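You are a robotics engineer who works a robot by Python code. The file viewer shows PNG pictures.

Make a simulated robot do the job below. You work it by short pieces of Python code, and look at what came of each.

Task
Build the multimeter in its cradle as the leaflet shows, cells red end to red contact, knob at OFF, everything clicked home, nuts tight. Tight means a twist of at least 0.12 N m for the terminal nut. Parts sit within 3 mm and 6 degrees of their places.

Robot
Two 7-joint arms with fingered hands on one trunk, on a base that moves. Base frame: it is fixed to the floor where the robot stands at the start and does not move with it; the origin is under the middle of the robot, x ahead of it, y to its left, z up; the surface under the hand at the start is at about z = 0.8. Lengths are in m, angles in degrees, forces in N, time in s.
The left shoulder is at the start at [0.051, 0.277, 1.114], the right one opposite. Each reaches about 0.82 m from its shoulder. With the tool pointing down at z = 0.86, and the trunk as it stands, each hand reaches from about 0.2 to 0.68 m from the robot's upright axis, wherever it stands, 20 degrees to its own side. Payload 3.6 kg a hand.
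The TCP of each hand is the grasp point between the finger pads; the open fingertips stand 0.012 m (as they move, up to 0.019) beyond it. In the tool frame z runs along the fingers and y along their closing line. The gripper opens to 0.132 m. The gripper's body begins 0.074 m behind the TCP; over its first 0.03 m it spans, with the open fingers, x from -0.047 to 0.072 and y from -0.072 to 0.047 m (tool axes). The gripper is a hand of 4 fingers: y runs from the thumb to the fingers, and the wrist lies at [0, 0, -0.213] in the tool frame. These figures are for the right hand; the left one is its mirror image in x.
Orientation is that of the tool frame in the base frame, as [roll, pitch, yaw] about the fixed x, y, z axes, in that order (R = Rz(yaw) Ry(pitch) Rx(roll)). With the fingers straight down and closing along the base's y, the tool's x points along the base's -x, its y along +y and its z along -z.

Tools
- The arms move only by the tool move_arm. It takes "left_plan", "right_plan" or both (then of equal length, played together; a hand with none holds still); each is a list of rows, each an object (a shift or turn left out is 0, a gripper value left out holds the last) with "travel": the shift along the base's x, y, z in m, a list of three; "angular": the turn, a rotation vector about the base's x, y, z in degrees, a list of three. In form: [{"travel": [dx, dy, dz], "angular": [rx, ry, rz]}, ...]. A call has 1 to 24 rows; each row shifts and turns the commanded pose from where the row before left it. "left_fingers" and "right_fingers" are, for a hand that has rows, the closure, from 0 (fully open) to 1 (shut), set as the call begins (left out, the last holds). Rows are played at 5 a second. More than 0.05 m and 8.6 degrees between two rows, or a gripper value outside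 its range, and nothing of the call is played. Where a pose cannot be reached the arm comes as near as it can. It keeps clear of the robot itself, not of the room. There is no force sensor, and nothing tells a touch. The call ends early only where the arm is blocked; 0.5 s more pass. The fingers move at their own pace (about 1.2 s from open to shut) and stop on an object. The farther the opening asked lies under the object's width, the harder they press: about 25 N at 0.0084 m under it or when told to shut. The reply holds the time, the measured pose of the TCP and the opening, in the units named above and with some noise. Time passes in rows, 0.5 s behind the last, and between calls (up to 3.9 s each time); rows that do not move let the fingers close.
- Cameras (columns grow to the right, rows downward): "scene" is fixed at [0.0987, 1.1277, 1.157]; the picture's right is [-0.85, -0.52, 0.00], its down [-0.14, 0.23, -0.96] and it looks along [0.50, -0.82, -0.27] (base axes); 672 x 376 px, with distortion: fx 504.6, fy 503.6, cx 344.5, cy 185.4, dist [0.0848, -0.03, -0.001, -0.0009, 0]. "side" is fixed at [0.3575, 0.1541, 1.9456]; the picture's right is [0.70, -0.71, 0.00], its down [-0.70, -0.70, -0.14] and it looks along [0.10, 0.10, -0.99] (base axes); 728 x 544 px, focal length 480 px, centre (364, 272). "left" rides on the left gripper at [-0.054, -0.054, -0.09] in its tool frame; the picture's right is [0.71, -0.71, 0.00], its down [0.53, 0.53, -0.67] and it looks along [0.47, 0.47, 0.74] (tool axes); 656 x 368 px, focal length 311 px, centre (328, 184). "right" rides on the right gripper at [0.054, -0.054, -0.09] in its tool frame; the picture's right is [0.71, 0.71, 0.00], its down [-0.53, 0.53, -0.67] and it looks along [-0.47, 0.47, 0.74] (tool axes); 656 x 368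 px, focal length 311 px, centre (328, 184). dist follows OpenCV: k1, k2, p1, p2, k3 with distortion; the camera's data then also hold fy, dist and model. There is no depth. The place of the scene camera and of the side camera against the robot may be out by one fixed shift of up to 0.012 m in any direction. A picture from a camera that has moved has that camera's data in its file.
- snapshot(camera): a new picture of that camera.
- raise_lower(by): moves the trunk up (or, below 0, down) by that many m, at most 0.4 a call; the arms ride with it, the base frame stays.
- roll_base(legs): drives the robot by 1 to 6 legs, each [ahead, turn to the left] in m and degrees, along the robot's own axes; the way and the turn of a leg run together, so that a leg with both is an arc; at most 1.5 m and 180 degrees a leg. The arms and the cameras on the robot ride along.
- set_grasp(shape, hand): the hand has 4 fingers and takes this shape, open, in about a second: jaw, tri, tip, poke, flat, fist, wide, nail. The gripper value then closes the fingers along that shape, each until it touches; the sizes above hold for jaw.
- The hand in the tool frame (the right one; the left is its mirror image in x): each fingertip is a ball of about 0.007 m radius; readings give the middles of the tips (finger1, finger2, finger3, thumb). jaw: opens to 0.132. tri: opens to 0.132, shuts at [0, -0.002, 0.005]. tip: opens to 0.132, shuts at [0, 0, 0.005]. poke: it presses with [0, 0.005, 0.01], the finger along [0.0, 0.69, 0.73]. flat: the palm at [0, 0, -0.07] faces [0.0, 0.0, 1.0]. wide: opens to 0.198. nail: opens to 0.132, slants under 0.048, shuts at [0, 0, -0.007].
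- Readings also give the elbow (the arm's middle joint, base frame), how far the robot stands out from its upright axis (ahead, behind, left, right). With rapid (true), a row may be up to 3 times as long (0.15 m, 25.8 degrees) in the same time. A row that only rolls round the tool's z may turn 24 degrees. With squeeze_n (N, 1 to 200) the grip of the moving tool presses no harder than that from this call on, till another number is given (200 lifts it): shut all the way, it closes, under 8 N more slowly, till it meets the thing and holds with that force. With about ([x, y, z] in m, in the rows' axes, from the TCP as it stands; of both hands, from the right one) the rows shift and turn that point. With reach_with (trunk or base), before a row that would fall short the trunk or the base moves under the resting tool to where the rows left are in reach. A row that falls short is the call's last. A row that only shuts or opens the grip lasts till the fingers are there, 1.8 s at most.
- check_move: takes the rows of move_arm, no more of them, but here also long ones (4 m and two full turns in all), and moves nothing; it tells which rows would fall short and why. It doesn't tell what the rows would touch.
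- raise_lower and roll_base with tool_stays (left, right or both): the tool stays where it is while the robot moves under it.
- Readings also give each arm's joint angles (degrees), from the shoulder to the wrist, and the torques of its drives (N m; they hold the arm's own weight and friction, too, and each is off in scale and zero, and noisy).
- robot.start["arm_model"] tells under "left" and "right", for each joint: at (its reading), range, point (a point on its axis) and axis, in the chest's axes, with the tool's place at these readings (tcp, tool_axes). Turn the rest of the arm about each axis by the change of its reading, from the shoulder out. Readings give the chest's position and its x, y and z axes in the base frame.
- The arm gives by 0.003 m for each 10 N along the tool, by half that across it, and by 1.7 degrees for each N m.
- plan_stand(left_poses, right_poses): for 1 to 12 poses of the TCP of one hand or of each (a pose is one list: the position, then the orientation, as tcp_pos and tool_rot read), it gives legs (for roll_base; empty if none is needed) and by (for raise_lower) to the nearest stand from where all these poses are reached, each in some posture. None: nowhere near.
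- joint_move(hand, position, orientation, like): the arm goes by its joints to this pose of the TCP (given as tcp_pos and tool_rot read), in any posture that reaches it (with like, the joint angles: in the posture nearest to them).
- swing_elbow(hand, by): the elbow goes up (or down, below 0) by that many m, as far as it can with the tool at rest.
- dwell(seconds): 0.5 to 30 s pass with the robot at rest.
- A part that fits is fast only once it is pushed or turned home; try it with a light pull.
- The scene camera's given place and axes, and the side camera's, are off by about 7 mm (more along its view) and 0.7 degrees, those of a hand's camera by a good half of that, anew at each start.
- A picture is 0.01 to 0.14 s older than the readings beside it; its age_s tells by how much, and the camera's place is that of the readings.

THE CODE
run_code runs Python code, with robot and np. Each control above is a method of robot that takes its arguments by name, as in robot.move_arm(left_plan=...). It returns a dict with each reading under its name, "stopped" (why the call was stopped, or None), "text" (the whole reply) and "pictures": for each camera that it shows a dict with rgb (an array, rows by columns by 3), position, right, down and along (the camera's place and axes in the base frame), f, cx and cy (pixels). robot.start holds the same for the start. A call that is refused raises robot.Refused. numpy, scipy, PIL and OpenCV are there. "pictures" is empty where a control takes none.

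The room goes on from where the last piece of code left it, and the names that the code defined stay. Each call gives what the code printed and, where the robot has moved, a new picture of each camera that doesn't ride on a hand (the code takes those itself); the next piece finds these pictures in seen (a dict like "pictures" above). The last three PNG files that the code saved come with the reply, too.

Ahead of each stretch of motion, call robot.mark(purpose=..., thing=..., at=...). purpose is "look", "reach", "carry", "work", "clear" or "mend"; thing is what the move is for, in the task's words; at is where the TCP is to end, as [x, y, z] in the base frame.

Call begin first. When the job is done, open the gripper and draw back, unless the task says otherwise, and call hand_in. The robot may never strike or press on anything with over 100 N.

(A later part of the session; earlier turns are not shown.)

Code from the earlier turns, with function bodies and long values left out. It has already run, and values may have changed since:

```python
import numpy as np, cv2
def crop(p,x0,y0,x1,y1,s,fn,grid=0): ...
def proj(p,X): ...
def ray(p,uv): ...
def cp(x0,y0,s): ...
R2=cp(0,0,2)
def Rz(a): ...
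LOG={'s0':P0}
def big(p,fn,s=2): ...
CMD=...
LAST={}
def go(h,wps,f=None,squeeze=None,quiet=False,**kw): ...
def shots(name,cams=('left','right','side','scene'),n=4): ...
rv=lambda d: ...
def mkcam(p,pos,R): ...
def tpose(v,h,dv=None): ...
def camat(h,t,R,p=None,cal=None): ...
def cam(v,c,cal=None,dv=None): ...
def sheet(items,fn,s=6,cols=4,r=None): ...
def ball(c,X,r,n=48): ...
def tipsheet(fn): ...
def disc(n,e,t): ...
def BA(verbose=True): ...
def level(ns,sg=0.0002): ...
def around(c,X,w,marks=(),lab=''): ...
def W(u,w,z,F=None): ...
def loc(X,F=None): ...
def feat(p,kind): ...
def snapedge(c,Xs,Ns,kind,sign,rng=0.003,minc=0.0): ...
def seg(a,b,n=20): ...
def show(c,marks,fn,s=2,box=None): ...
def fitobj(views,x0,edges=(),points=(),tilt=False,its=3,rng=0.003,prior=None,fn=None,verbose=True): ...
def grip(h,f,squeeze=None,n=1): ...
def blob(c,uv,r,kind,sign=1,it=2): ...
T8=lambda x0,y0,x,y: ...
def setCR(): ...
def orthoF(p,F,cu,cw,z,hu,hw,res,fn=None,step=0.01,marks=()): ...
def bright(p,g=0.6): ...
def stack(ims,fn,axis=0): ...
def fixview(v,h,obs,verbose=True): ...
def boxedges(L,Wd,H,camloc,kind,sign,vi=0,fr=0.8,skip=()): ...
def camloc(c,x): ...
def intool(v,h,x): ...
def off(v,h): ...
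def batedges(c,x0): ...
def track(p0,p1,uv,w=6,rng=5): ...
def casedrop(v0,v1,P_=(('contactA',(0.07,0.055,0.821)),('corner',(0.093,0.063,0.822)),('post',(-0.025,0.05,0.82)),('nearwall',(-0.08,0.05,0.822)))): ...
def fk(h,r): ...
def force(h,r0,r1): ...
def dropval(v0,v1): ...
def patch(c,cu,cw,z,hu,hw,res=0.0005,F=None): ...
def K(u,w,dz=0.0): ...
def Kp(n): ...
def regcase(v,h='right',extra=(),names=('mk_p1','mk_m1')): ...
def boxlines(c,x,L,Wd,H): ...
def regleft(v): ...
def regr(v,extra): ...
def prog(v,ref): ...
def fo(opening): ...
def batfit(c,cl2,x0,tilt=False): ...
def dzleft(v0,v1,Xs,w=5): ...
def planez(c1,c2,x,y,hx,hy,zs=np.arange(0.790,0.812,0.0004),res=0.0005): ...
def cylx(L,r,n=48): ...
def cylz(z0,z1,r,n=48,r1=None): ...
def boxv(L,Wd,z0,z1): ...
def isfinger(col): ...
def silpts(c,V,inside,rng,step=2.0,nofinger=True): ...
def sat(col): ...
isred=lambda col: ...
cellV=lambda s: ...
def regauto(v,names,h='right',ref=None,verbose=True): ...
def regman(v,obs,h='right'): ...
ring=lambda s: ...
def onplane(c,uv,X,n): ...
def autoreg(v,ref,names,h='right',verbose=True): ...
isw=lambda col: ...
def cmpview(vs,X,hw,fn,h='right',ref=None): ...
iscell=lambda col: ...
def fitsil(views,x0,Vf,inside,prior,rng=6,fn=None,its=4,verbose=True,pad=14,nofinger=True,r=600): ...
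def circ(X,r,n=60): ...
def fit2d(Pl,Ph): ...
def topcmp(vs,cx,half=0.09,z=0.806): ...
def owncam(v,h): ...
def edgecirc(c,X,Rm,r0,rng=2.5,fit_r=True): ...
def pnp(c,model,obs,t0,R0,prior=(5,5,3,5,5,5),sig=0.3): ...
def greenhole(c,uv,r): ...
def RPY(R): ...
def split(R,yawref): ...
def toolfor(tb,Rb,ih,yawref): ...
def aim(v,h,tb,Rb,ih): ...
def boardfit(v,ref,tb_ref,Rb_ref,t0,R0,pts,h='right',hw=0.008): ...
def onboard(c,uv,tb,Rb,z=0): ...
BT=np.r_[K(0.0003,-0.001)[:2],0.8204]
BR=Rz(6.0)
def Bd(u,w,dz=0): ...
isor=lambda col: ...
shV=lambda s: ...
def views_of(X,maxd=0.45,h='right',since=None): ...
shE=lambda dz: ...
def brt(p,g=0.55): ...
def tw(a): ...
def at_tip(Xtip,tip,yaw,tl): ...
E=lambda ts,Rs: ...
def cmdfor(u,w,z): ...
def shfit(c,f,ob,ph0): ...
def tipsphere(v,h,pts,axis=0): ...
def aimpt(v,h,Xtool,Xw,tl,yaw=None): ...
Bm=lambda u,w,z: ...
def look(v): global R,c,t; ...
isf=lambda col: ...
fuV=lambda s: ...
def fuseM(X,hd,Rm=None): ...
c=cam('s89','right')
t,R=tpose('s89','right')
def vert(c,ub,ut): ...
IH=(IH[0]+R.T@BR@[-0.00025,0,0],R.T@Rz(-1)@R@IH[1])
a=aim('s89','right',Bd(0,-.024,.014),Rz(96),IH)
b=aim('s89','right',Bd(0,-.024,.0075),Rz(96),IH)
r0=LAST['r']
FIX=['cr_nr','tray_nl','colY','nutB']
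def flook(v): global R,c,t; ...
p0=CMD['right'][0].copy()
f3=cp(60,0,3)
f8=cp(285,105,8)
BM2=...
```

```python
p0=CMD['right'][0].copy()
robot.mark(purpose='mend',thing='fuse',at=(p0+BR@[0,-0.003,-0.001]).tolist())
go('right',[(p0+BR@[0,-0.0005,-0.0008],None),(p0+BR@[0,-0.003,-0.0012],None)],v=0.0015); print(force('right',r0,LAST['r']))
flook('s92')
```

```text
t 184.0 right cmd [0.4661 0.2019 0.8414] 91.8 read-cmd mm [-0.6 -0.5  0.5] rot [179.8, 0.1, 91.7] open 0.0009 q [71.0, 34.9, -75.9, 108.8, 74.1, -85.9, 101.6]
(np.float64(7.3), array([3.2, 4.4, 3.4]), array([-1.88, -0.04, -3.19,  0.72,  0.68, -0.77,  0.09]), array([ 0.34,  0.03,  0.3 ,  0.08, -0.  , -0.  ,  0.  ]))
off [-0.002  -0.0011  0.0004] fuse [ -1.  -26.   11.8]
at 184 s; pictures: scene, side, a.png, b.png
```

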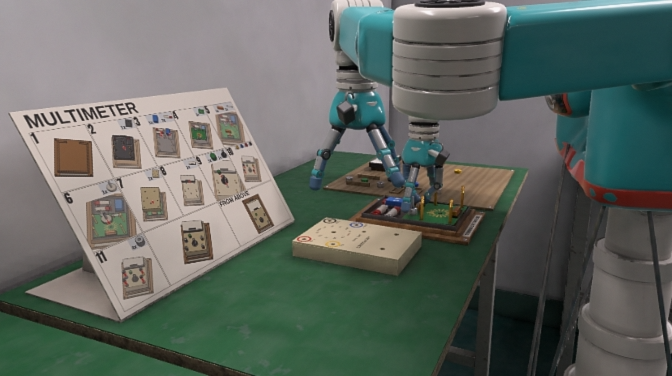

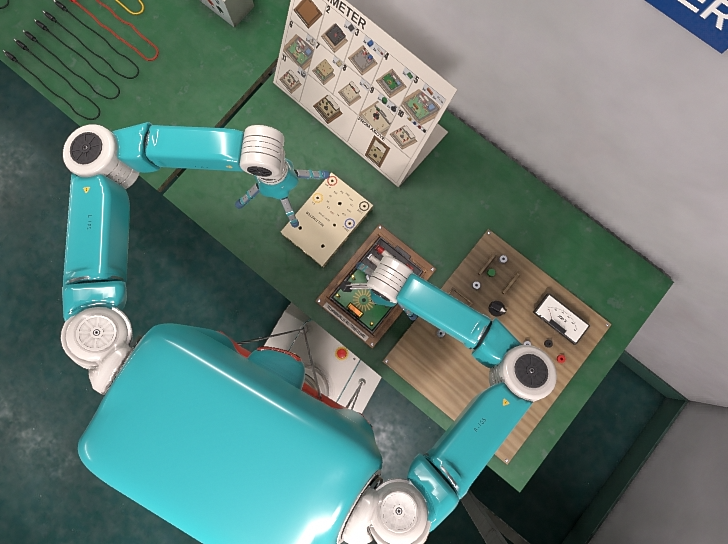

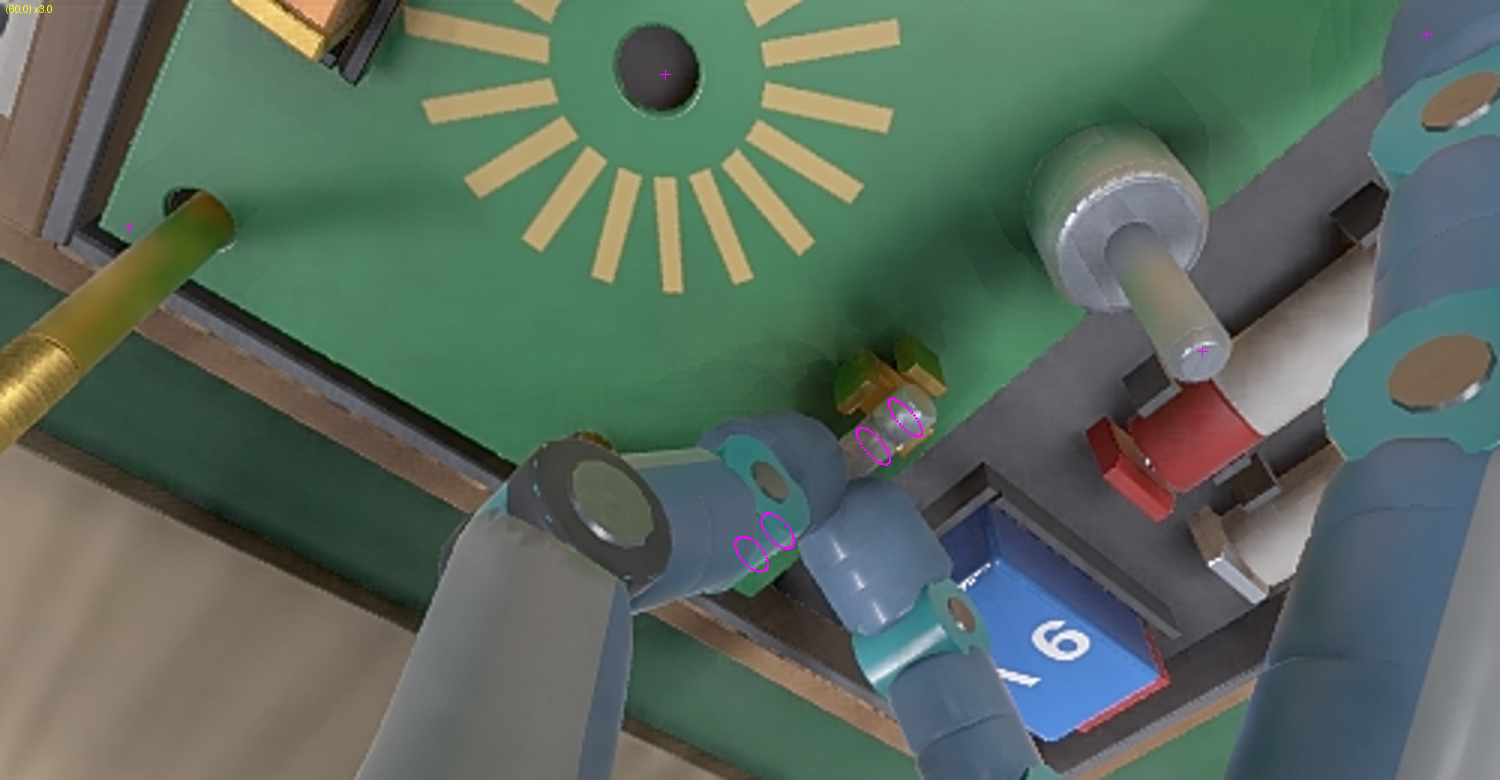

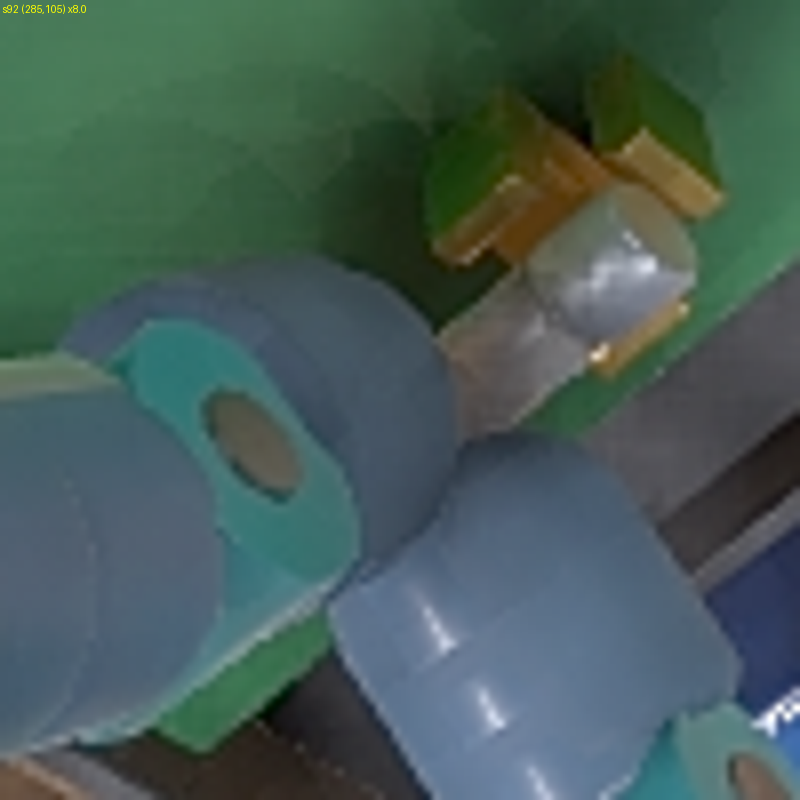

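```python
ob={'cnr':f3(99,226),'c':f3(658,70),'pot':f3(1204,360),'cfr':f8(203,755),'stop':f8(727,196),'stopb':f8(628,55)}
tb,Rb=pnp(c,BM2,ob,BT,BR); print(np.round(BR.T@(tb-BT)*1e3,1),RPY(BR.T@Rb))
def onu(cc,uv,tb,Rb,u=0): d=Rb.T@ray(cc,uv); o=Rb.T@(cc['position']-tb); return np.round((o+d*(u-o[0])/d[0])*1e3,1)
for p in((655,232),(565,305),(485,380)): print(onu(c,f8(*p),tb,Rb))
print(LAST['r']['right_fingertips'], np.round(Rb.T@(t-tb)*1e3,1))
print(tipsphere('s92','right',[f8(*p) for p in [(290,255),(370,280),(435,335),(458,420),(445,500),(405,555)]]))
cc=cam('s89','right'); g=cp(300,90,10)
tb9,Rb9=pnp(cc,BM2,{'cnr':R2(228,147),'c':R2(559,44),'pot':R2(896,209),'cfr':g(140,1024),'stop':g(733,318),'stopb':g(620,148)},BT,BR); print(np.round(BR.T@(tb9-BT)*1e3,1),RPY(BR.T@Rb9))
shots('s92b')
sheet([around(cam('s92b','scene'),Bd(0,-.02,0.01),20,[],'scene'),around(cam('s92b','left'),Bd(0,-.02,0.01),40,[Bd(0,-.024,0.006)],'left')],'/tmp/a.png',r=700)
```

```text
pnp d [-1.05 -0.31  0.42 -0.06  2.13 -0.68] sd [0.11 0.1  0.25 0.15 0.16 0.1 ] res [ 0.1 -0.1 -0.2  0.3  0.2 -0.1 -0.3 -0.1  0.   0.4  0.  -0.5]
[-1.1 -0.2  0.4] [ 0.15  2.13 -0.68]
[ 0.  -7.1 10.6]
[  0.  -13.2  10.2]
[  0.  -19.1  10.6]
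[[0.0834, -0.0006, -0.0002], [0.0004, 0.0043, 0.0035], [-0.0852, -0.0001, 0.0003], [0.0004, -0.0054, 0.0041]] [ -0.2 -26.3  21. ]
(array([ 0. , -7.7,  6.5]), np.float64(8.61))
pnp d [-0.26  0.16  0.5   0.05 -0.39  0.26] sd [0.12 0.11 0.29 0.17 0.17 0.1 ] res [-0.2  0.1  0.3 -0.1 -0.3  0.1  0.1  0.2  0.2 -0.1  0.  -0.1]
[-0.2  0.2  0.5] [ 0.01 -0.39  0.26]
at 184 s; pictures: a.png
```

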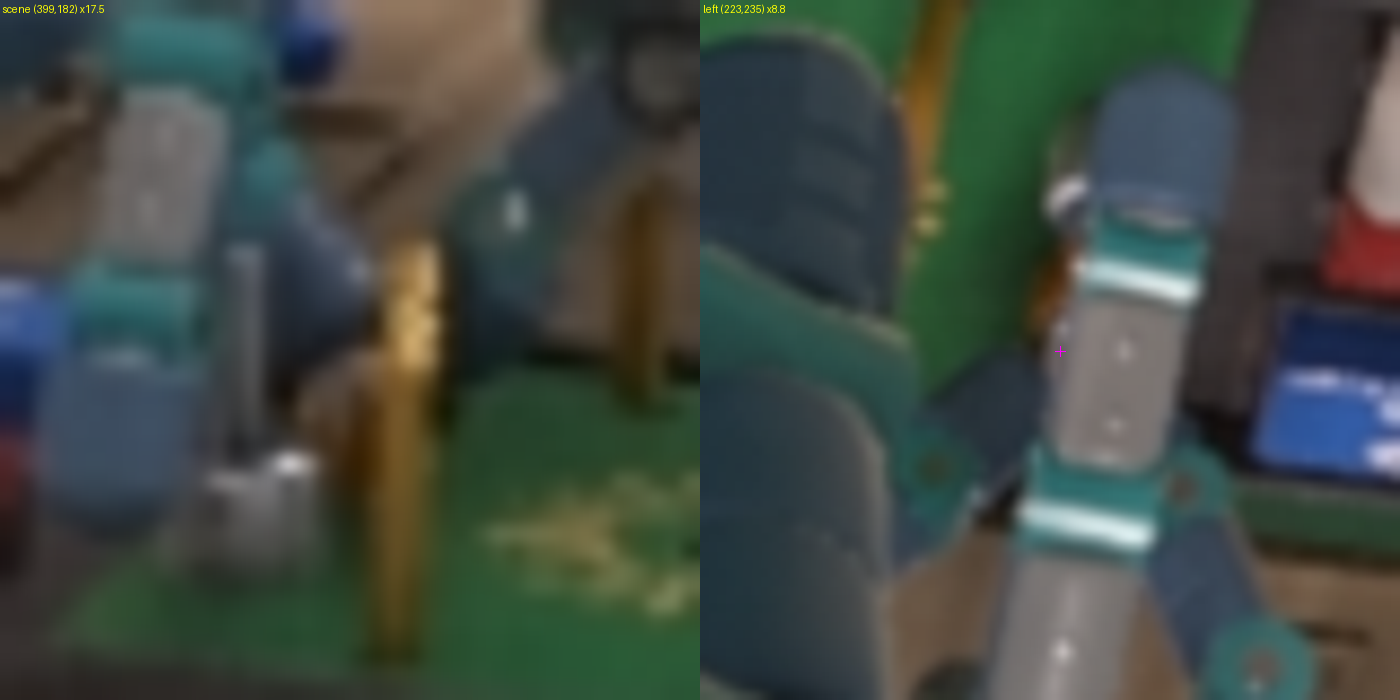

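```python
p0=CMD['right'][0].copy()
robot.mark(purpose='work',thing='fuse',at=(p0+BR@[0.0005,0.002,-0.006]).tolist())
go('right',[(p0+[0,0,0.0055],None),(p0+BR@[0.0003,0.0022,0.007],None)],v=0.004); print(force('right',r0,LAST['r']))
flook('s93'); print(np.round(BR.T@(t-BT)*1e3,1),LAST['r']['right_fingertips'])
```

```text
t 184.9 right cmd [0.4662 0.2042 0.8484] 91.8 read-cmd mm [-1.1 -1.9 -0.5] rot [-180.0, 0.3, 91.7] open 0.0006 q [71.7, 34.7, -75.4, 108.7, 75.0, -86.6, 101.7]
(np.float64(0.5), array([ 0.1, -2.4,  1.9]), array([ 0.18, -1.29, -0.34, -0.44,  0.02, -0.1 ,  0.09]), array([ 0.34,  0.03,  0.3 ,  0.07, -0.  , -0.  ,  0.  ]))
off [-0.002  -0.0015 -0.0003] fuse [ -0.7 -24.2  18.1]
[ -0.5 -24.8  27.7] [[0.0834, -0.0006, -0.0002], [0.0002, 0.0031, 0.0034], [-0.0852, -0.0001, 0.0003], [-0.0007, -0.0043, 0.0034]]
at 185 s; pictures: scene, side, a.png, b.png
```

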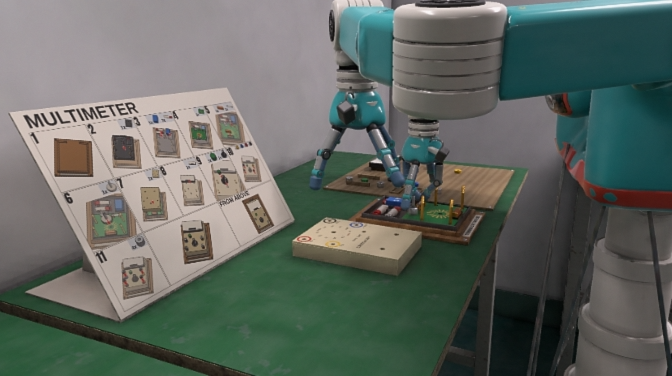

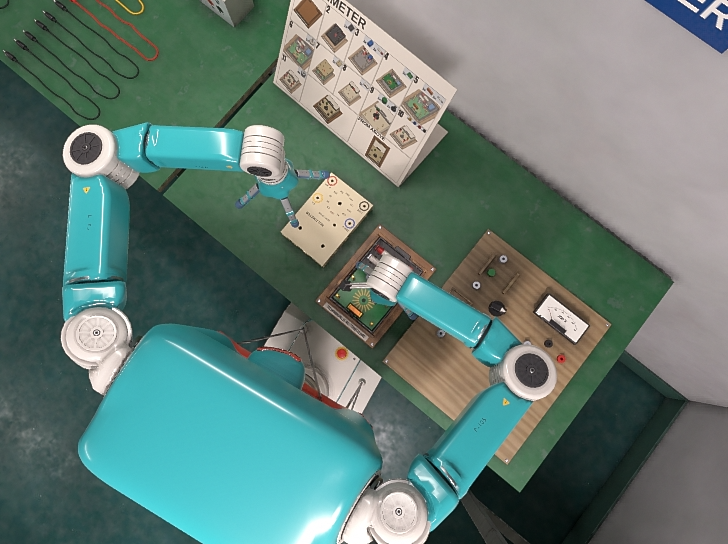

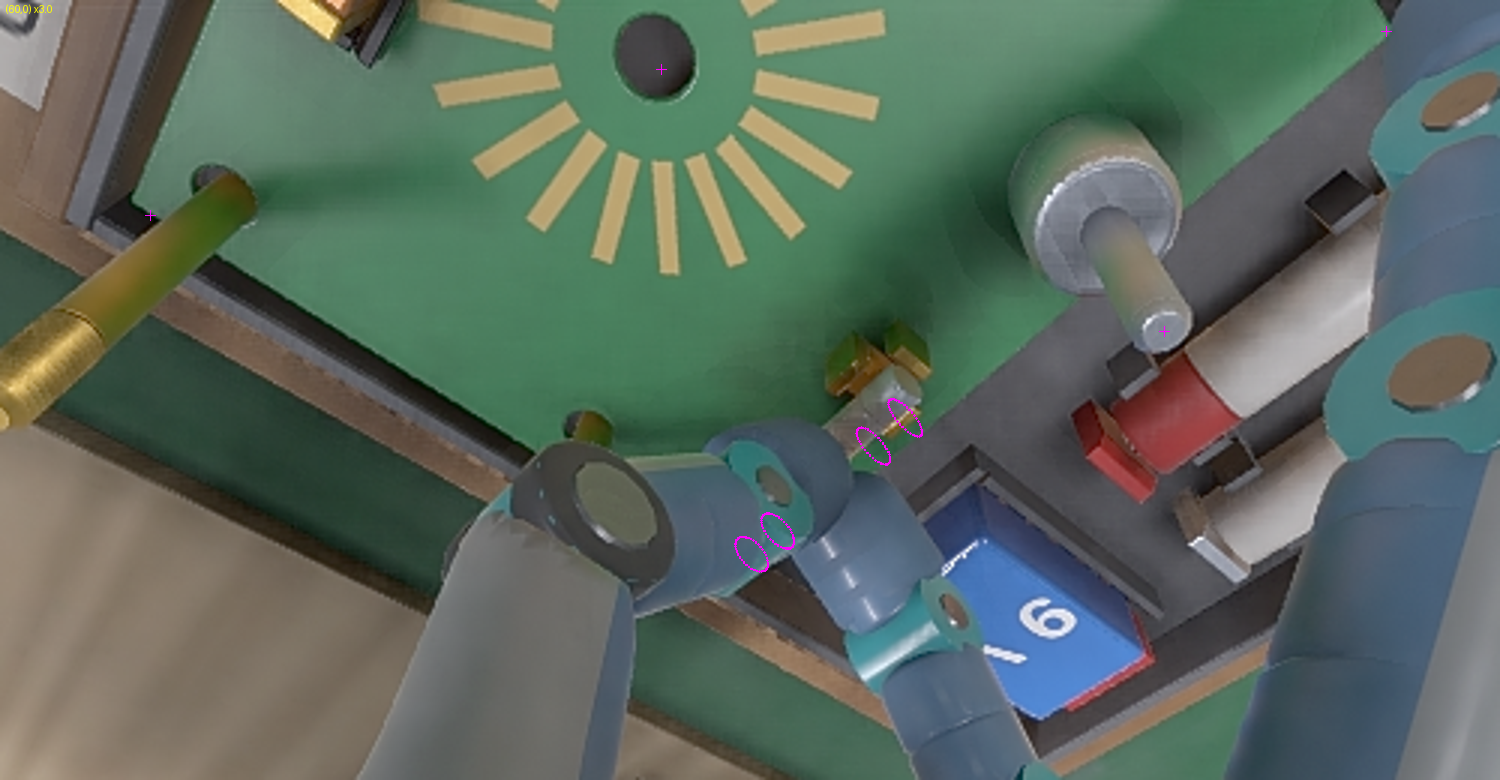

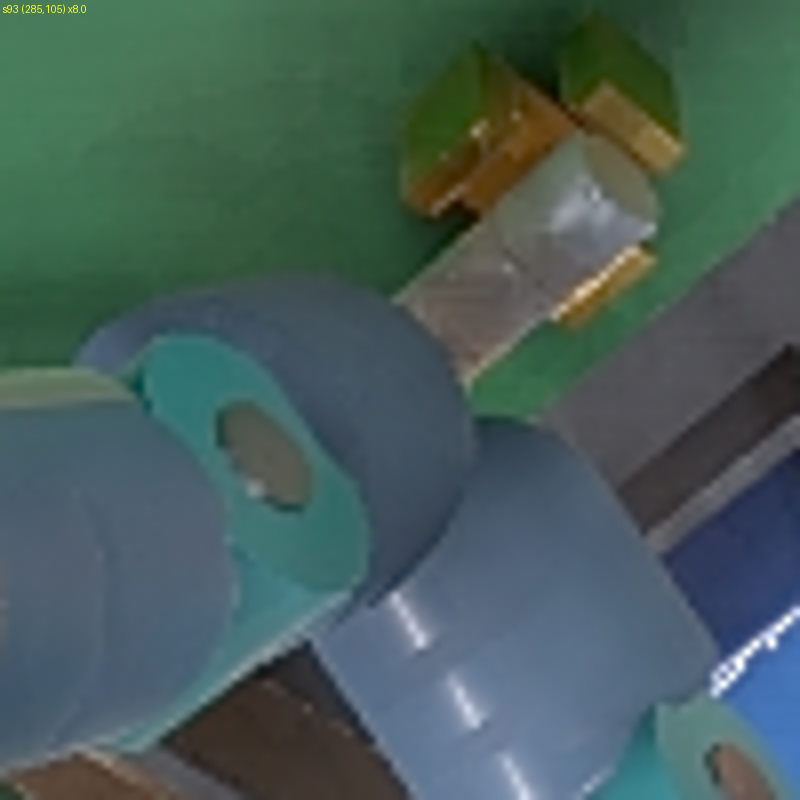

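```python
ob={'cnr':f3(131,203),'c':f3(655,57),'pot':f3(1166,332),'stop':f8(688,152),'stopb':f8(597,12)}
tb,Rb=pnp(c,BM2,ob,BT,BR,prior=(3,3,.5,.3,.3,2)); print(np.round(BR.T@(tb-BT)*1e3,1),RPY(BR.T@Rb))
for p in((620,185),(525,258),(435,338)): print(onu(c,f8(*p),tb,Rb))
def onplane_tool(v,h,uv,axis,val):
    oc=owncam(v,h); d=ray(oc,uv); o=oc['position']; return np.round((o+d*(val-o[axis])/d[axis])*1e3,1)
print('idle mid',onplane_tool('s70','right',R2(1137,242),1,-.0085),'idle dist',onplane_tool('s70','right',R2(1213,25),1,-.0075))
print('thumb .033 mid',onplane_tool('s63','right',R2(433,283),0,.0095),'dist',onplane_tool('s63','right',R2(561,264),0,.008))
print('f1 .033 mid',onplane_tool('s63','right',R2(918,291),1,-.0085),'dist',onplane_tool('s63','right',R2(806,234),1,-.0075))
print('thumb shut mid',onplane_tool('s89','right',R2(520,331),0,.0095),'dist',onplane_tool('s89','right',R2(627,312),0,.008))
```

```text
pnp d [-1.3   0.16  1.33  0.06  0.25 -0.69] sd [0.11 0.12 0.28 0.16 0.19 0.1 ] res [-0.1 -0.2  0.   0.7 -0.1 -0.2  0.1  0.   0.1 -0.2]
[-1.3  0.3  1.3] [ 0.08  0.24 -0.69]
[ 0.  -6.9 11.2]
[  0.  -13.7  10.2]
[  0.  -20.5  10.1]
idle mid [ 65.6  -8.5 -44.1] idle dist [ 84.3  -7.5 -22.3]
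thumb .033 mid [  9.5 -49.  -34.5] dist [  8.  -32.6 -10.6]
f1 .033 mid [ 47.6  -8.5 -33.5] dist [37.1 -7.5 -6.3]
thumb shut mid [  9.5 -37.2 -32.7] dist [  8.  -18.6  -9.7]
at 185 s; pictures: none, as the robot has not moved
```

```python
BT93,BR93=tb.copy(),Rb.copy()
B3=lambda u,w,z:BT93+BR93@(np.array([u,w,z])*1e-3)
FF=np.array([0,0.033,0.0064]); TT=np.array([0,-0.0332,0.0068])
a=aimpt('s93','right',FF,B3(0,-23.3,28),tw(-10.3),yaw=100.5); p0=CMD['right'][0].copy()
robot.mark(purpose='work',thing='fuse',at=(a[0]-[0,0,0.012]).tolist())
go('right',[(p0+[0,0,0.012],None)],v=0.012,quiet=True)
go('right',[(np.r_[p0[0]-0.006,p0[1],p0[2]+0.023],93),(np.r_[a[0][:2],p0[2]+0.023],100.5,a[2]),a],f=fo(0.048),squeeze=25,v=0.016,blend=0.008)
shots('s94'); big(LOG['s94']['right'],'/tmp/a.png'); print(LAST['r']['right_fingertips'])
```

```text
t 187.0 right cmd [0.432  0.1998 0.8504] 100.5 read-cmd mm [-0.8 -1.5 -0.6] rot [169.8, 1.0, 100.3] open 0.0466 q [73.2, 32.8, -80.3, 120.7, 63.8, -90.2, 108.4]
[[0.0952, -0.0004, -0.0079], [0.0, 0.03, 0.0066], [-0.0943, 0.0002, -0.007], [0.0005, -0.0311, 0.0052]]
at 187 s; pictures: scene, side, a.png
```

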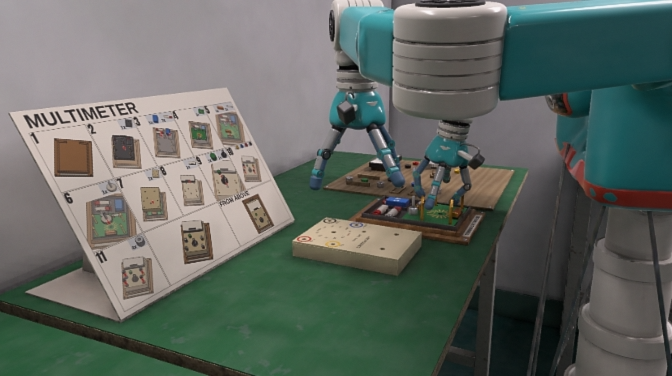

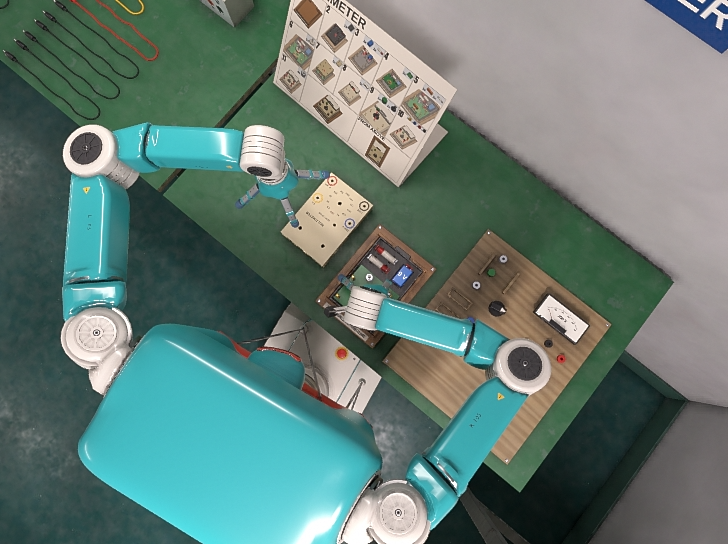

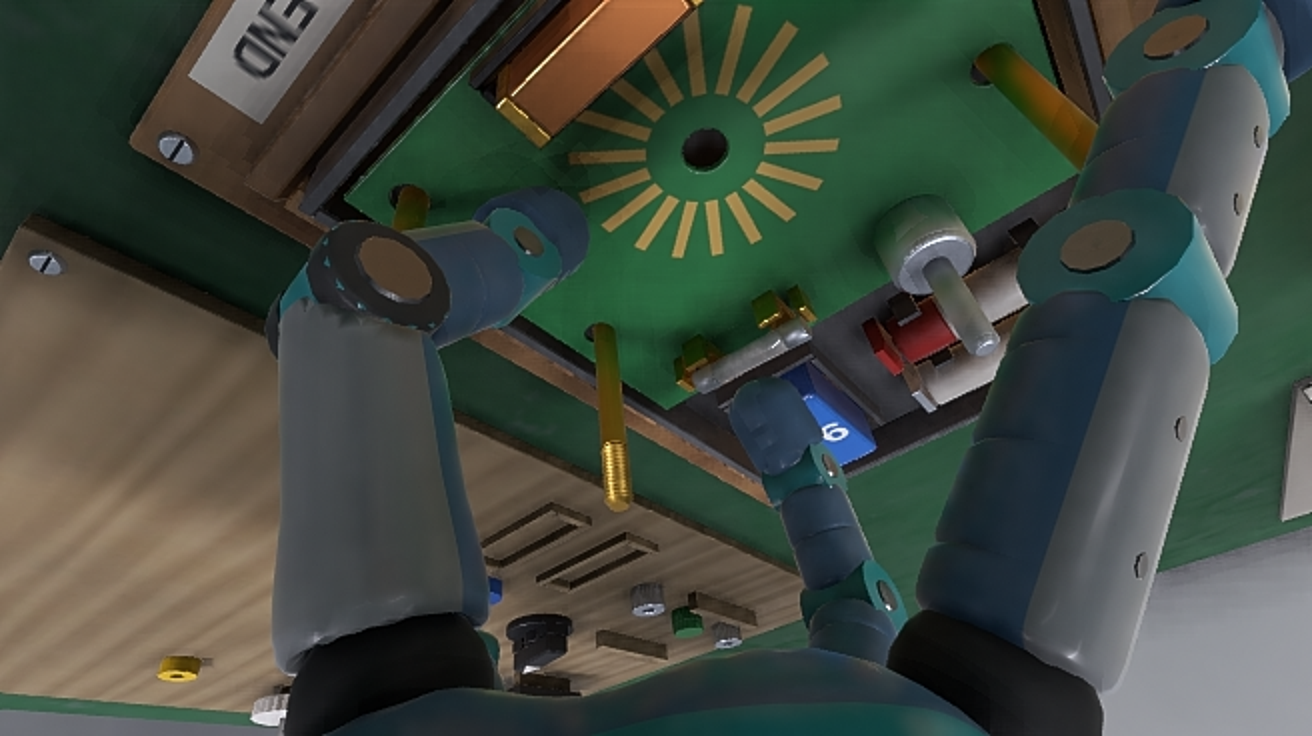

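```python
autoreg('s94','s93',['cr_nr','tray_nl','colY','nutB'])
c=cam('s94','right'); t,R=tpose('s94','right')
crop(brt(c,.7),230,80,430,250,6,'/tmp/a.png',10)
tb,Rb=pnp(c,BM2,{'cnr':R2(344,197),'c':R2(705,149),'pot':R2(986,344),'cfr':R2(666,408)},BT93,BR93,prior=(3,3,.5,.2,.2,2)); print(np.round(BR.T@(tb-BT)*1e3,1),RPY(BR.T@Rb))
```

```text
view s94 right [-1.44 -0.28  0.1  -0.    0.01 -0.01] res [-0.1 -0. ]
['cr_nr']
pnp d [-0.88 -0.84 -1.41 -0.16 -0.23 -0.1 ] sd [0.14 0.1  0.17 0.14 0.15 0.12] res [-0.1  0.2  0.1 -0.3 -0.1  0.3  0.2 -0.1]
[-2.2 -0.4 -0.1] [-0.1   0.03 -0.79]
at 187 s; pictures: a.png
```

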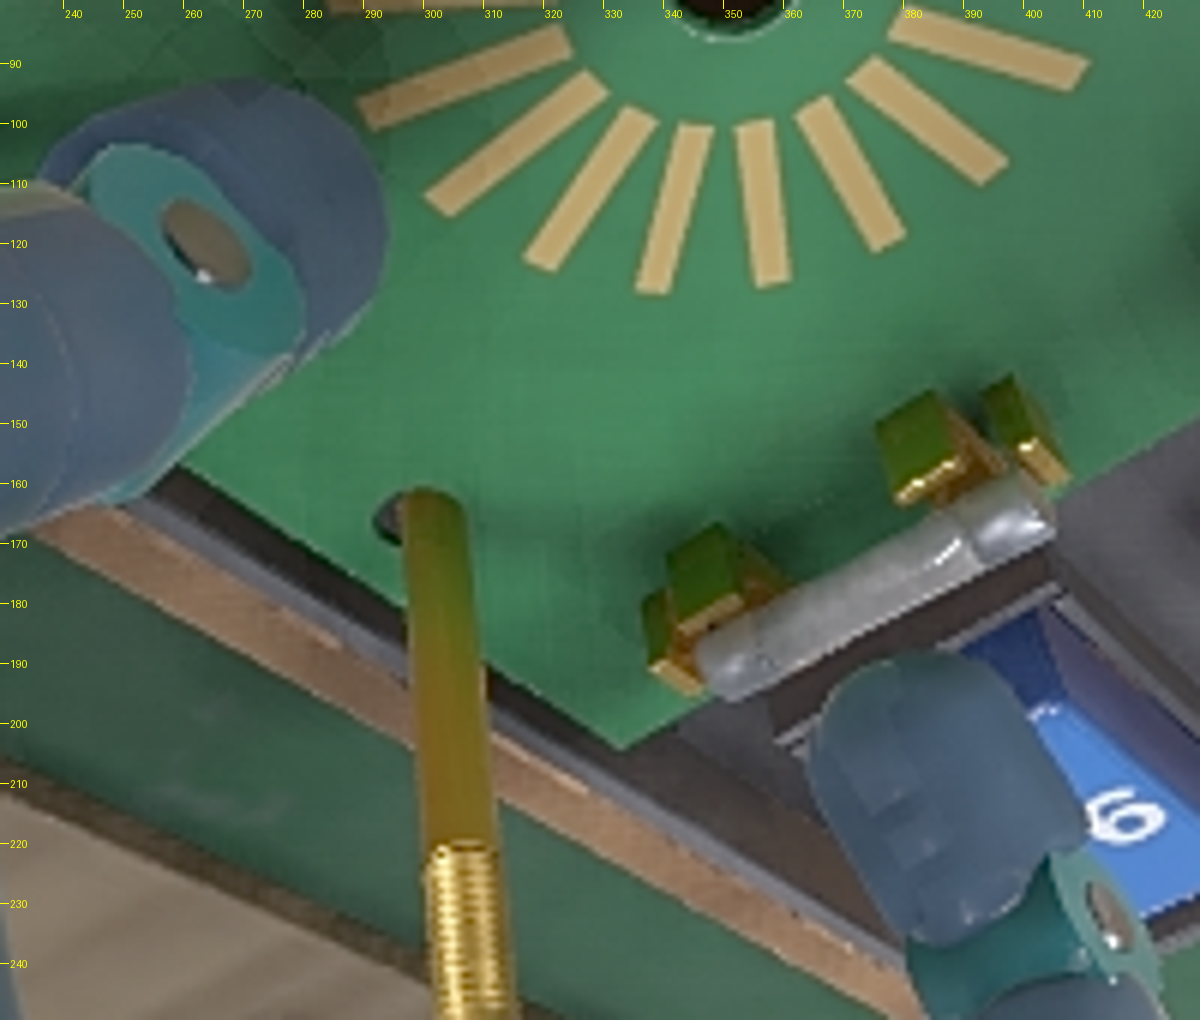

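```python
f6=cp(230,80,6)
FFm=tipsphere('s94','right',[f6(*p) for p in [(815,800),(805,745),(820,700),(860,665),(920,650),(970,662),(1010,695)]]); TTm=tipsphere('s94','right',[f6(*p) for p in [(245,80),(310,100),(362,150),(390,220),(380,285),(350,325)]]); print(FFm,TTm)
FF=FFm[0]*1e-3; TT=TTm[0]*1e-3
print('far',np.round(Rb.T@(t+R@FF-tb)*1e3,1),'thumb',np.round(Rb.T@(t+R@TT-tb)*1e3,1))
for p in((1030,503),(718,668)): print(onu(c,f6(*p),tb,Rb))
c93=cam('s93','right')
# fuse end seen from two places, in board coordinates
def bray(cc,uv,tb,Rb): return Rb.T@(cc['position']-tb),Rb.T@ray(cc,uv)
def tri2(rays):
    A=np.zeros((3,3));b=np.zeros(3)
    for o,d in rays: d=d/np.linalg.norm(d); M=np.eye(3)-np.outer(d,d); A+=M; b+=M@o
    return np.linalg.solve(A,b)
print(np.round(tri2([bray(c,f6(1030,503),tb,Rb),bray(c93,f8(620,185),BT93,BR93)])*1e3,1))
sheet([(brt(c,.7),(325,130,425,210),[proj(c,m) for m in fuseM(tb+Rb@[0,-.0232,.0104],0,Rb@Rz(90))]+[proj(c,tb+Rb@np.array([u,w,.008])) for u in(-.006,) for w in(-.010,-.016,-.032,-.038)],'')],'/tmp/a.png',r=1100)
```

```text
(array([-0. , 32.4,  7.3]), np.float64(8.57)) (array([  0. , -33. ,   7.4]), np.float64(8.52))
far [ -0.  -22.9  28.1] thumb [-64.1 -28.7  16.4]
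[ 0.  -7.6 11.3]
[  0.  -38.4   9.6]
[ 0.3 -7.4 10.9]
at 187 s; pictures: a.png
```

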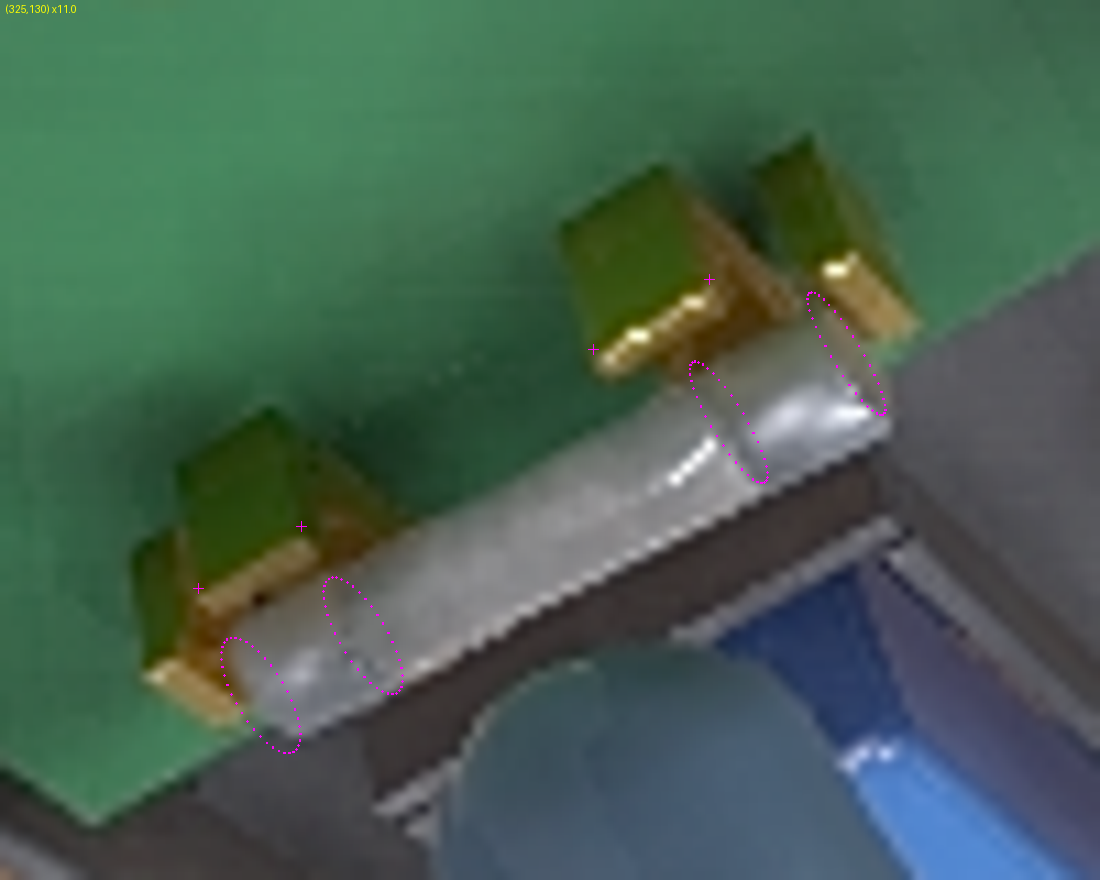

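```python
BT94,BR94=tb.copy(),Rb.copy(); B4=lambda u,w,z:BT94+BR94@(np.array([u,w,z])*1e-3)
r0=LAST['r']
a=aimpt('s94','right',FF,B4(0.5,-23.5,14.5),tw(-10.3))
go('right',[a],v=0.004); print(force('right',r0,LAST['r']))
def flook(v):
    global c,t,R
    shots(v,cams=('right','scene')); autoreg(v,'s94',['cr_nr','tray_nl','colY','nutB'],verbose=False); c=cam(v,'right'); t,R=tpose(v,'right')
    print('off',off(v,'right'),'far',np.round(BR94.T@(t+R@FF-BT94)*1e3,1),'thumb',np.round(BR94.T@(t+R@TT-BT94)*1e3,1))
    show(brt(c,.7),[proj(c,m) for m in fuseM(B4(0,-23.2,6.15),0,BR94@Rz(90))]+[proj(c,BT94+BR94@BM2[n]) for n in BM2],'/tmp/a.png',s=4,box=(150,30,520,270))
flook('s95')
```

```text
t 188.4 right cmd [0.4326 0.1993 0.8368] 100.5 read-cmd mm [-1.6 -2.1  2.9] rot [169.9, 0.7, 100.3] open 0.0485 q [72.0, 32.7, -81.2, 120.2, 62.1, -89.2, 108.0]
(np.float64(5.9), array([-1. ,  0.7,  5.9]), array([-1.47,  0.34, -1.99, -0.77,  0.  , -0.26,  0.  ]), array([ 0.3 ,  0.02,  0.28,  0.08, -0.04, -0.01,  0.  ]))
off [-0.0035 -0.002   0.0025] far [ -0.4 -23.6  17.3] thumb [-64.5 -29.5   5.8]
at 188 s; pictures: scene, side, a.png
```

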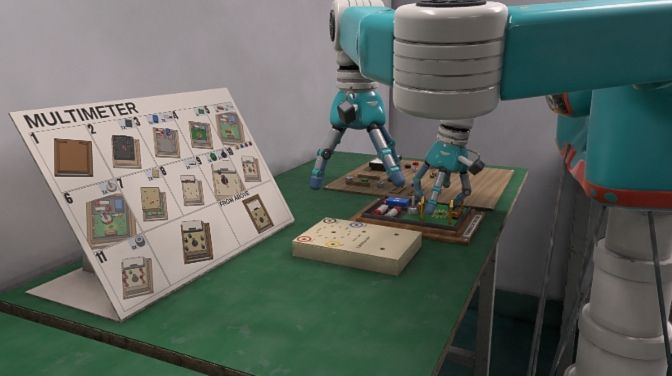

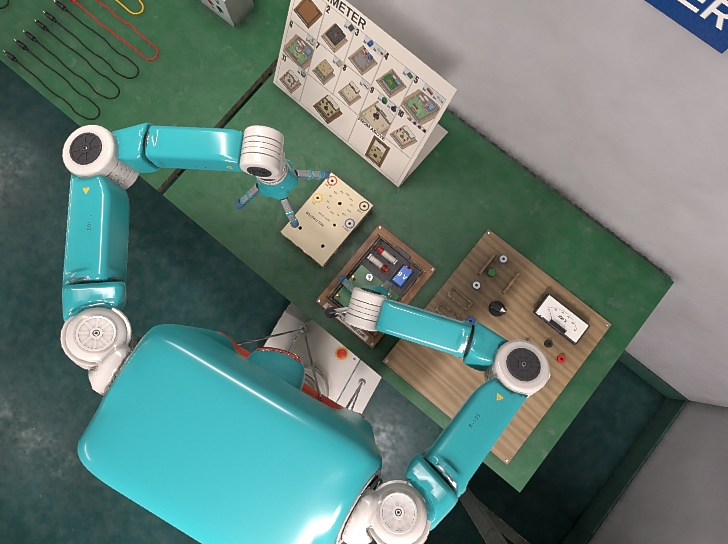

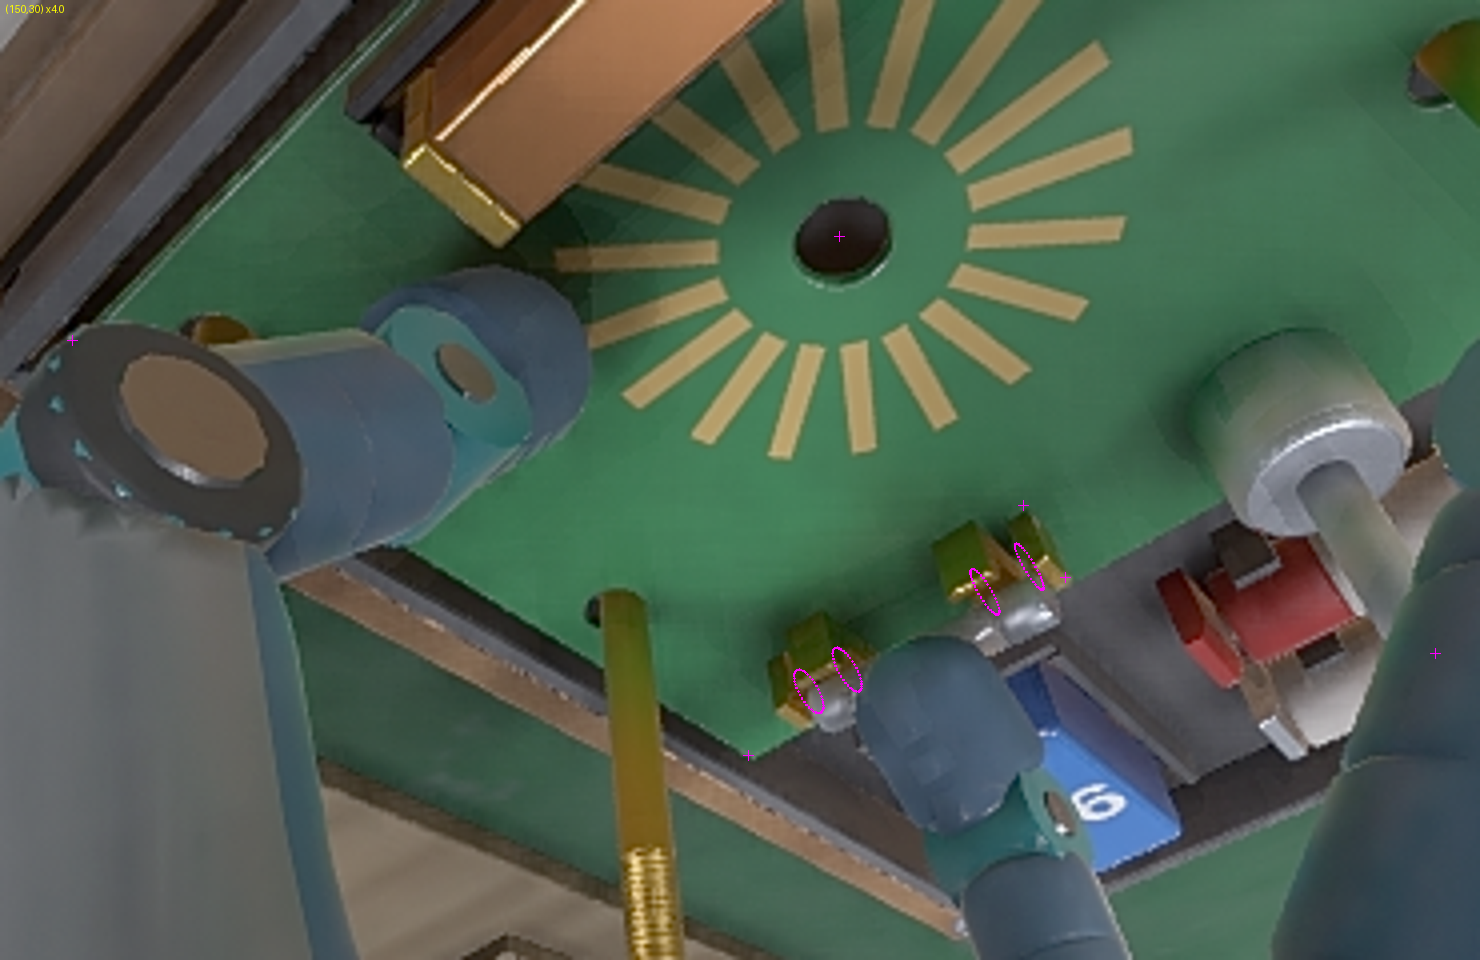

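```python
a=aimpt('s94','right',FF,B4(0.8,-23.5,7.5),tw(-8.0))
go('right',[a],v=0.003); print(force('right',r0,LAST['r']))
flook('s96'); print(LAST['r']['right_fingertips'])
```

```text
t 189.3 right cmd [0.4329 0.1993 0.8311] 100.5 read-cmd mm [-2.3 -1.6  6.3] rot [172.0, 0.3, 100.6] open 0.0477 q [71.5, 33.3, -80.5, 119.0, 64.1, -88.0, 105.7]
(np.float64(14.8), array([-2.3,  0.6, 15.4]), array([-3.12,  0.42, -5.62, -1.85, -0.14, -0.05, -0.06]), array([ 0.31,  0.02,  0.29,  0.08, -0.03, -0.01,  0.  ]))
off [-0.004  -0.002   0.0065] far [ -0.5 -23.4  14.5] thumb [-65.  -29.6   5.3]
[[0.0952, -0.0004, -0.0079], [-0.0004, 0.028, 0.0044], [-0.0943, 0.0002, -0.007], [0.0006, -0.0292, 0.0044]]
at 189 s; pictures: scene, side, a.png
```

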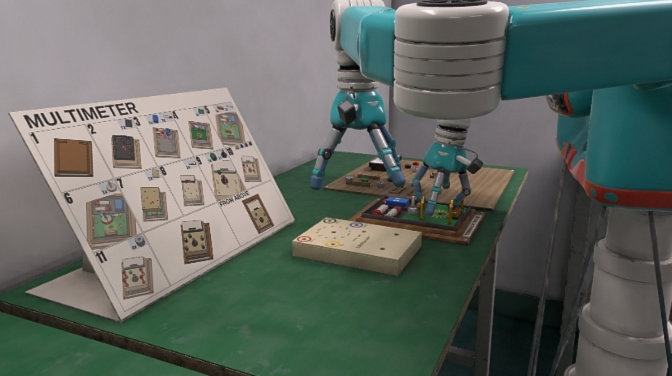

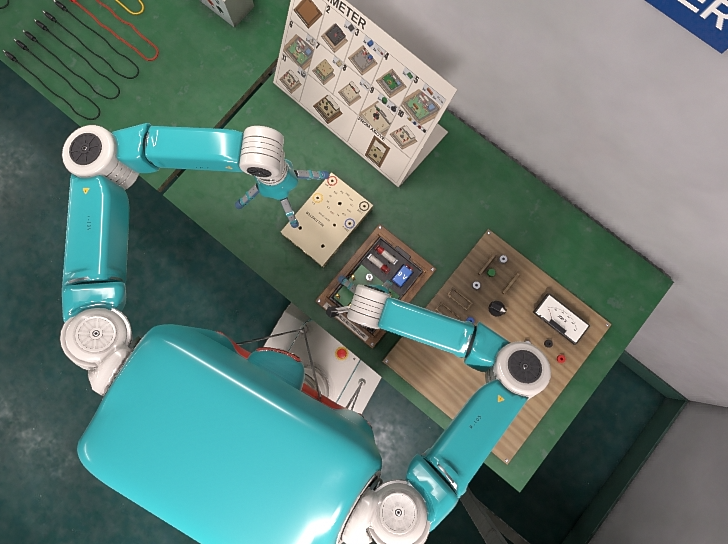

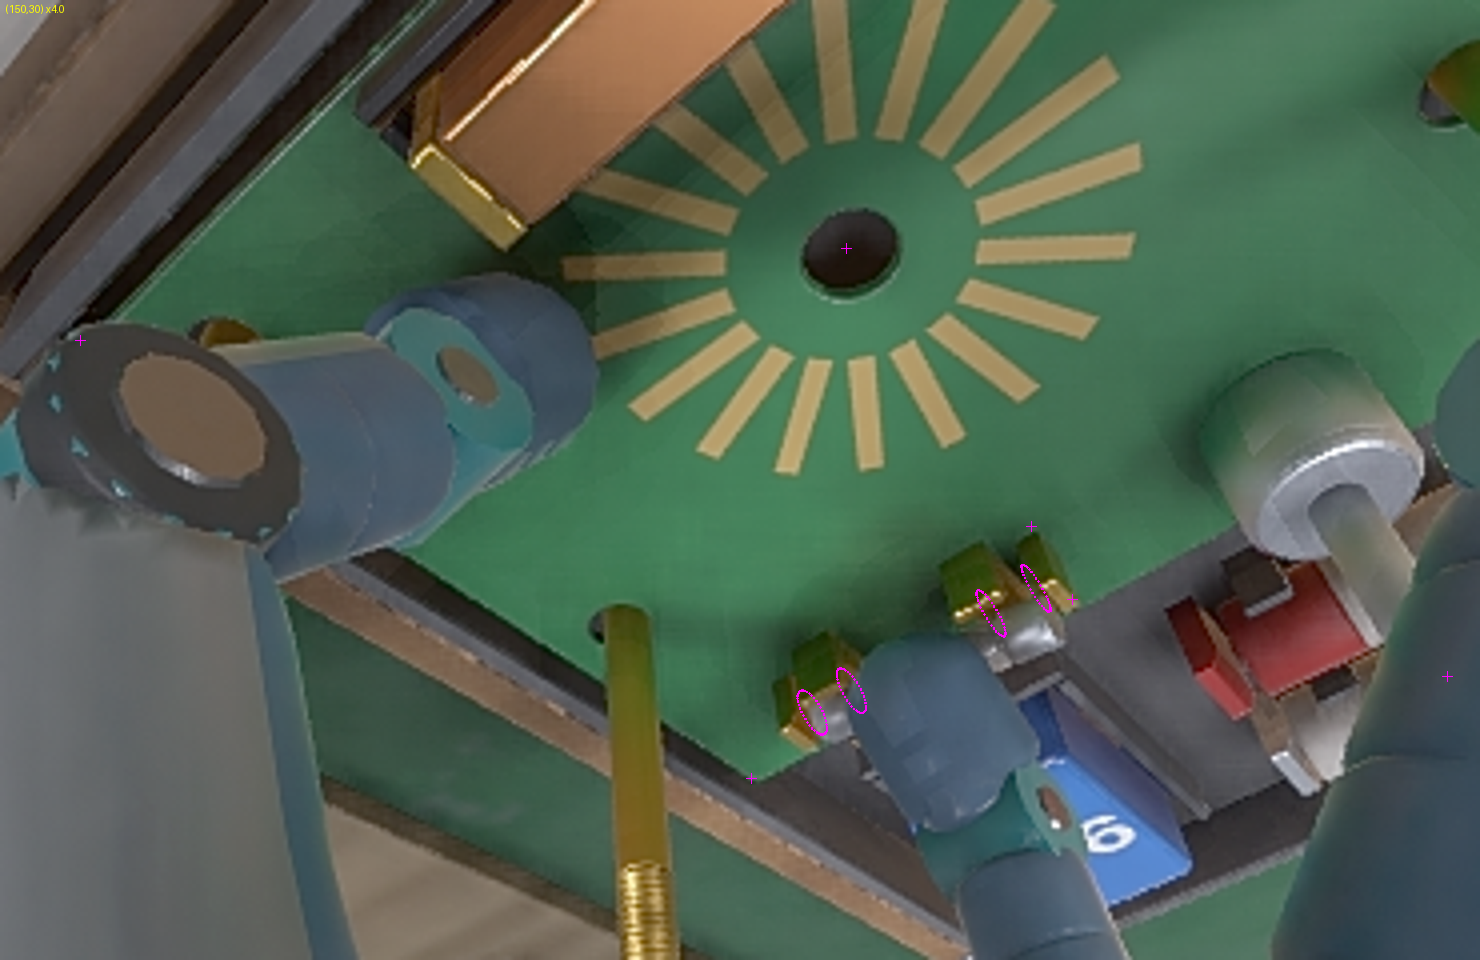

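```python
sheet([(brt(cam(v,'right'),.7),(335,145,430,230),[],v) for v in('s95','s96')],'/tmp/a.png',r=950)
```

```text
at 189 s; pictures: a.png
```

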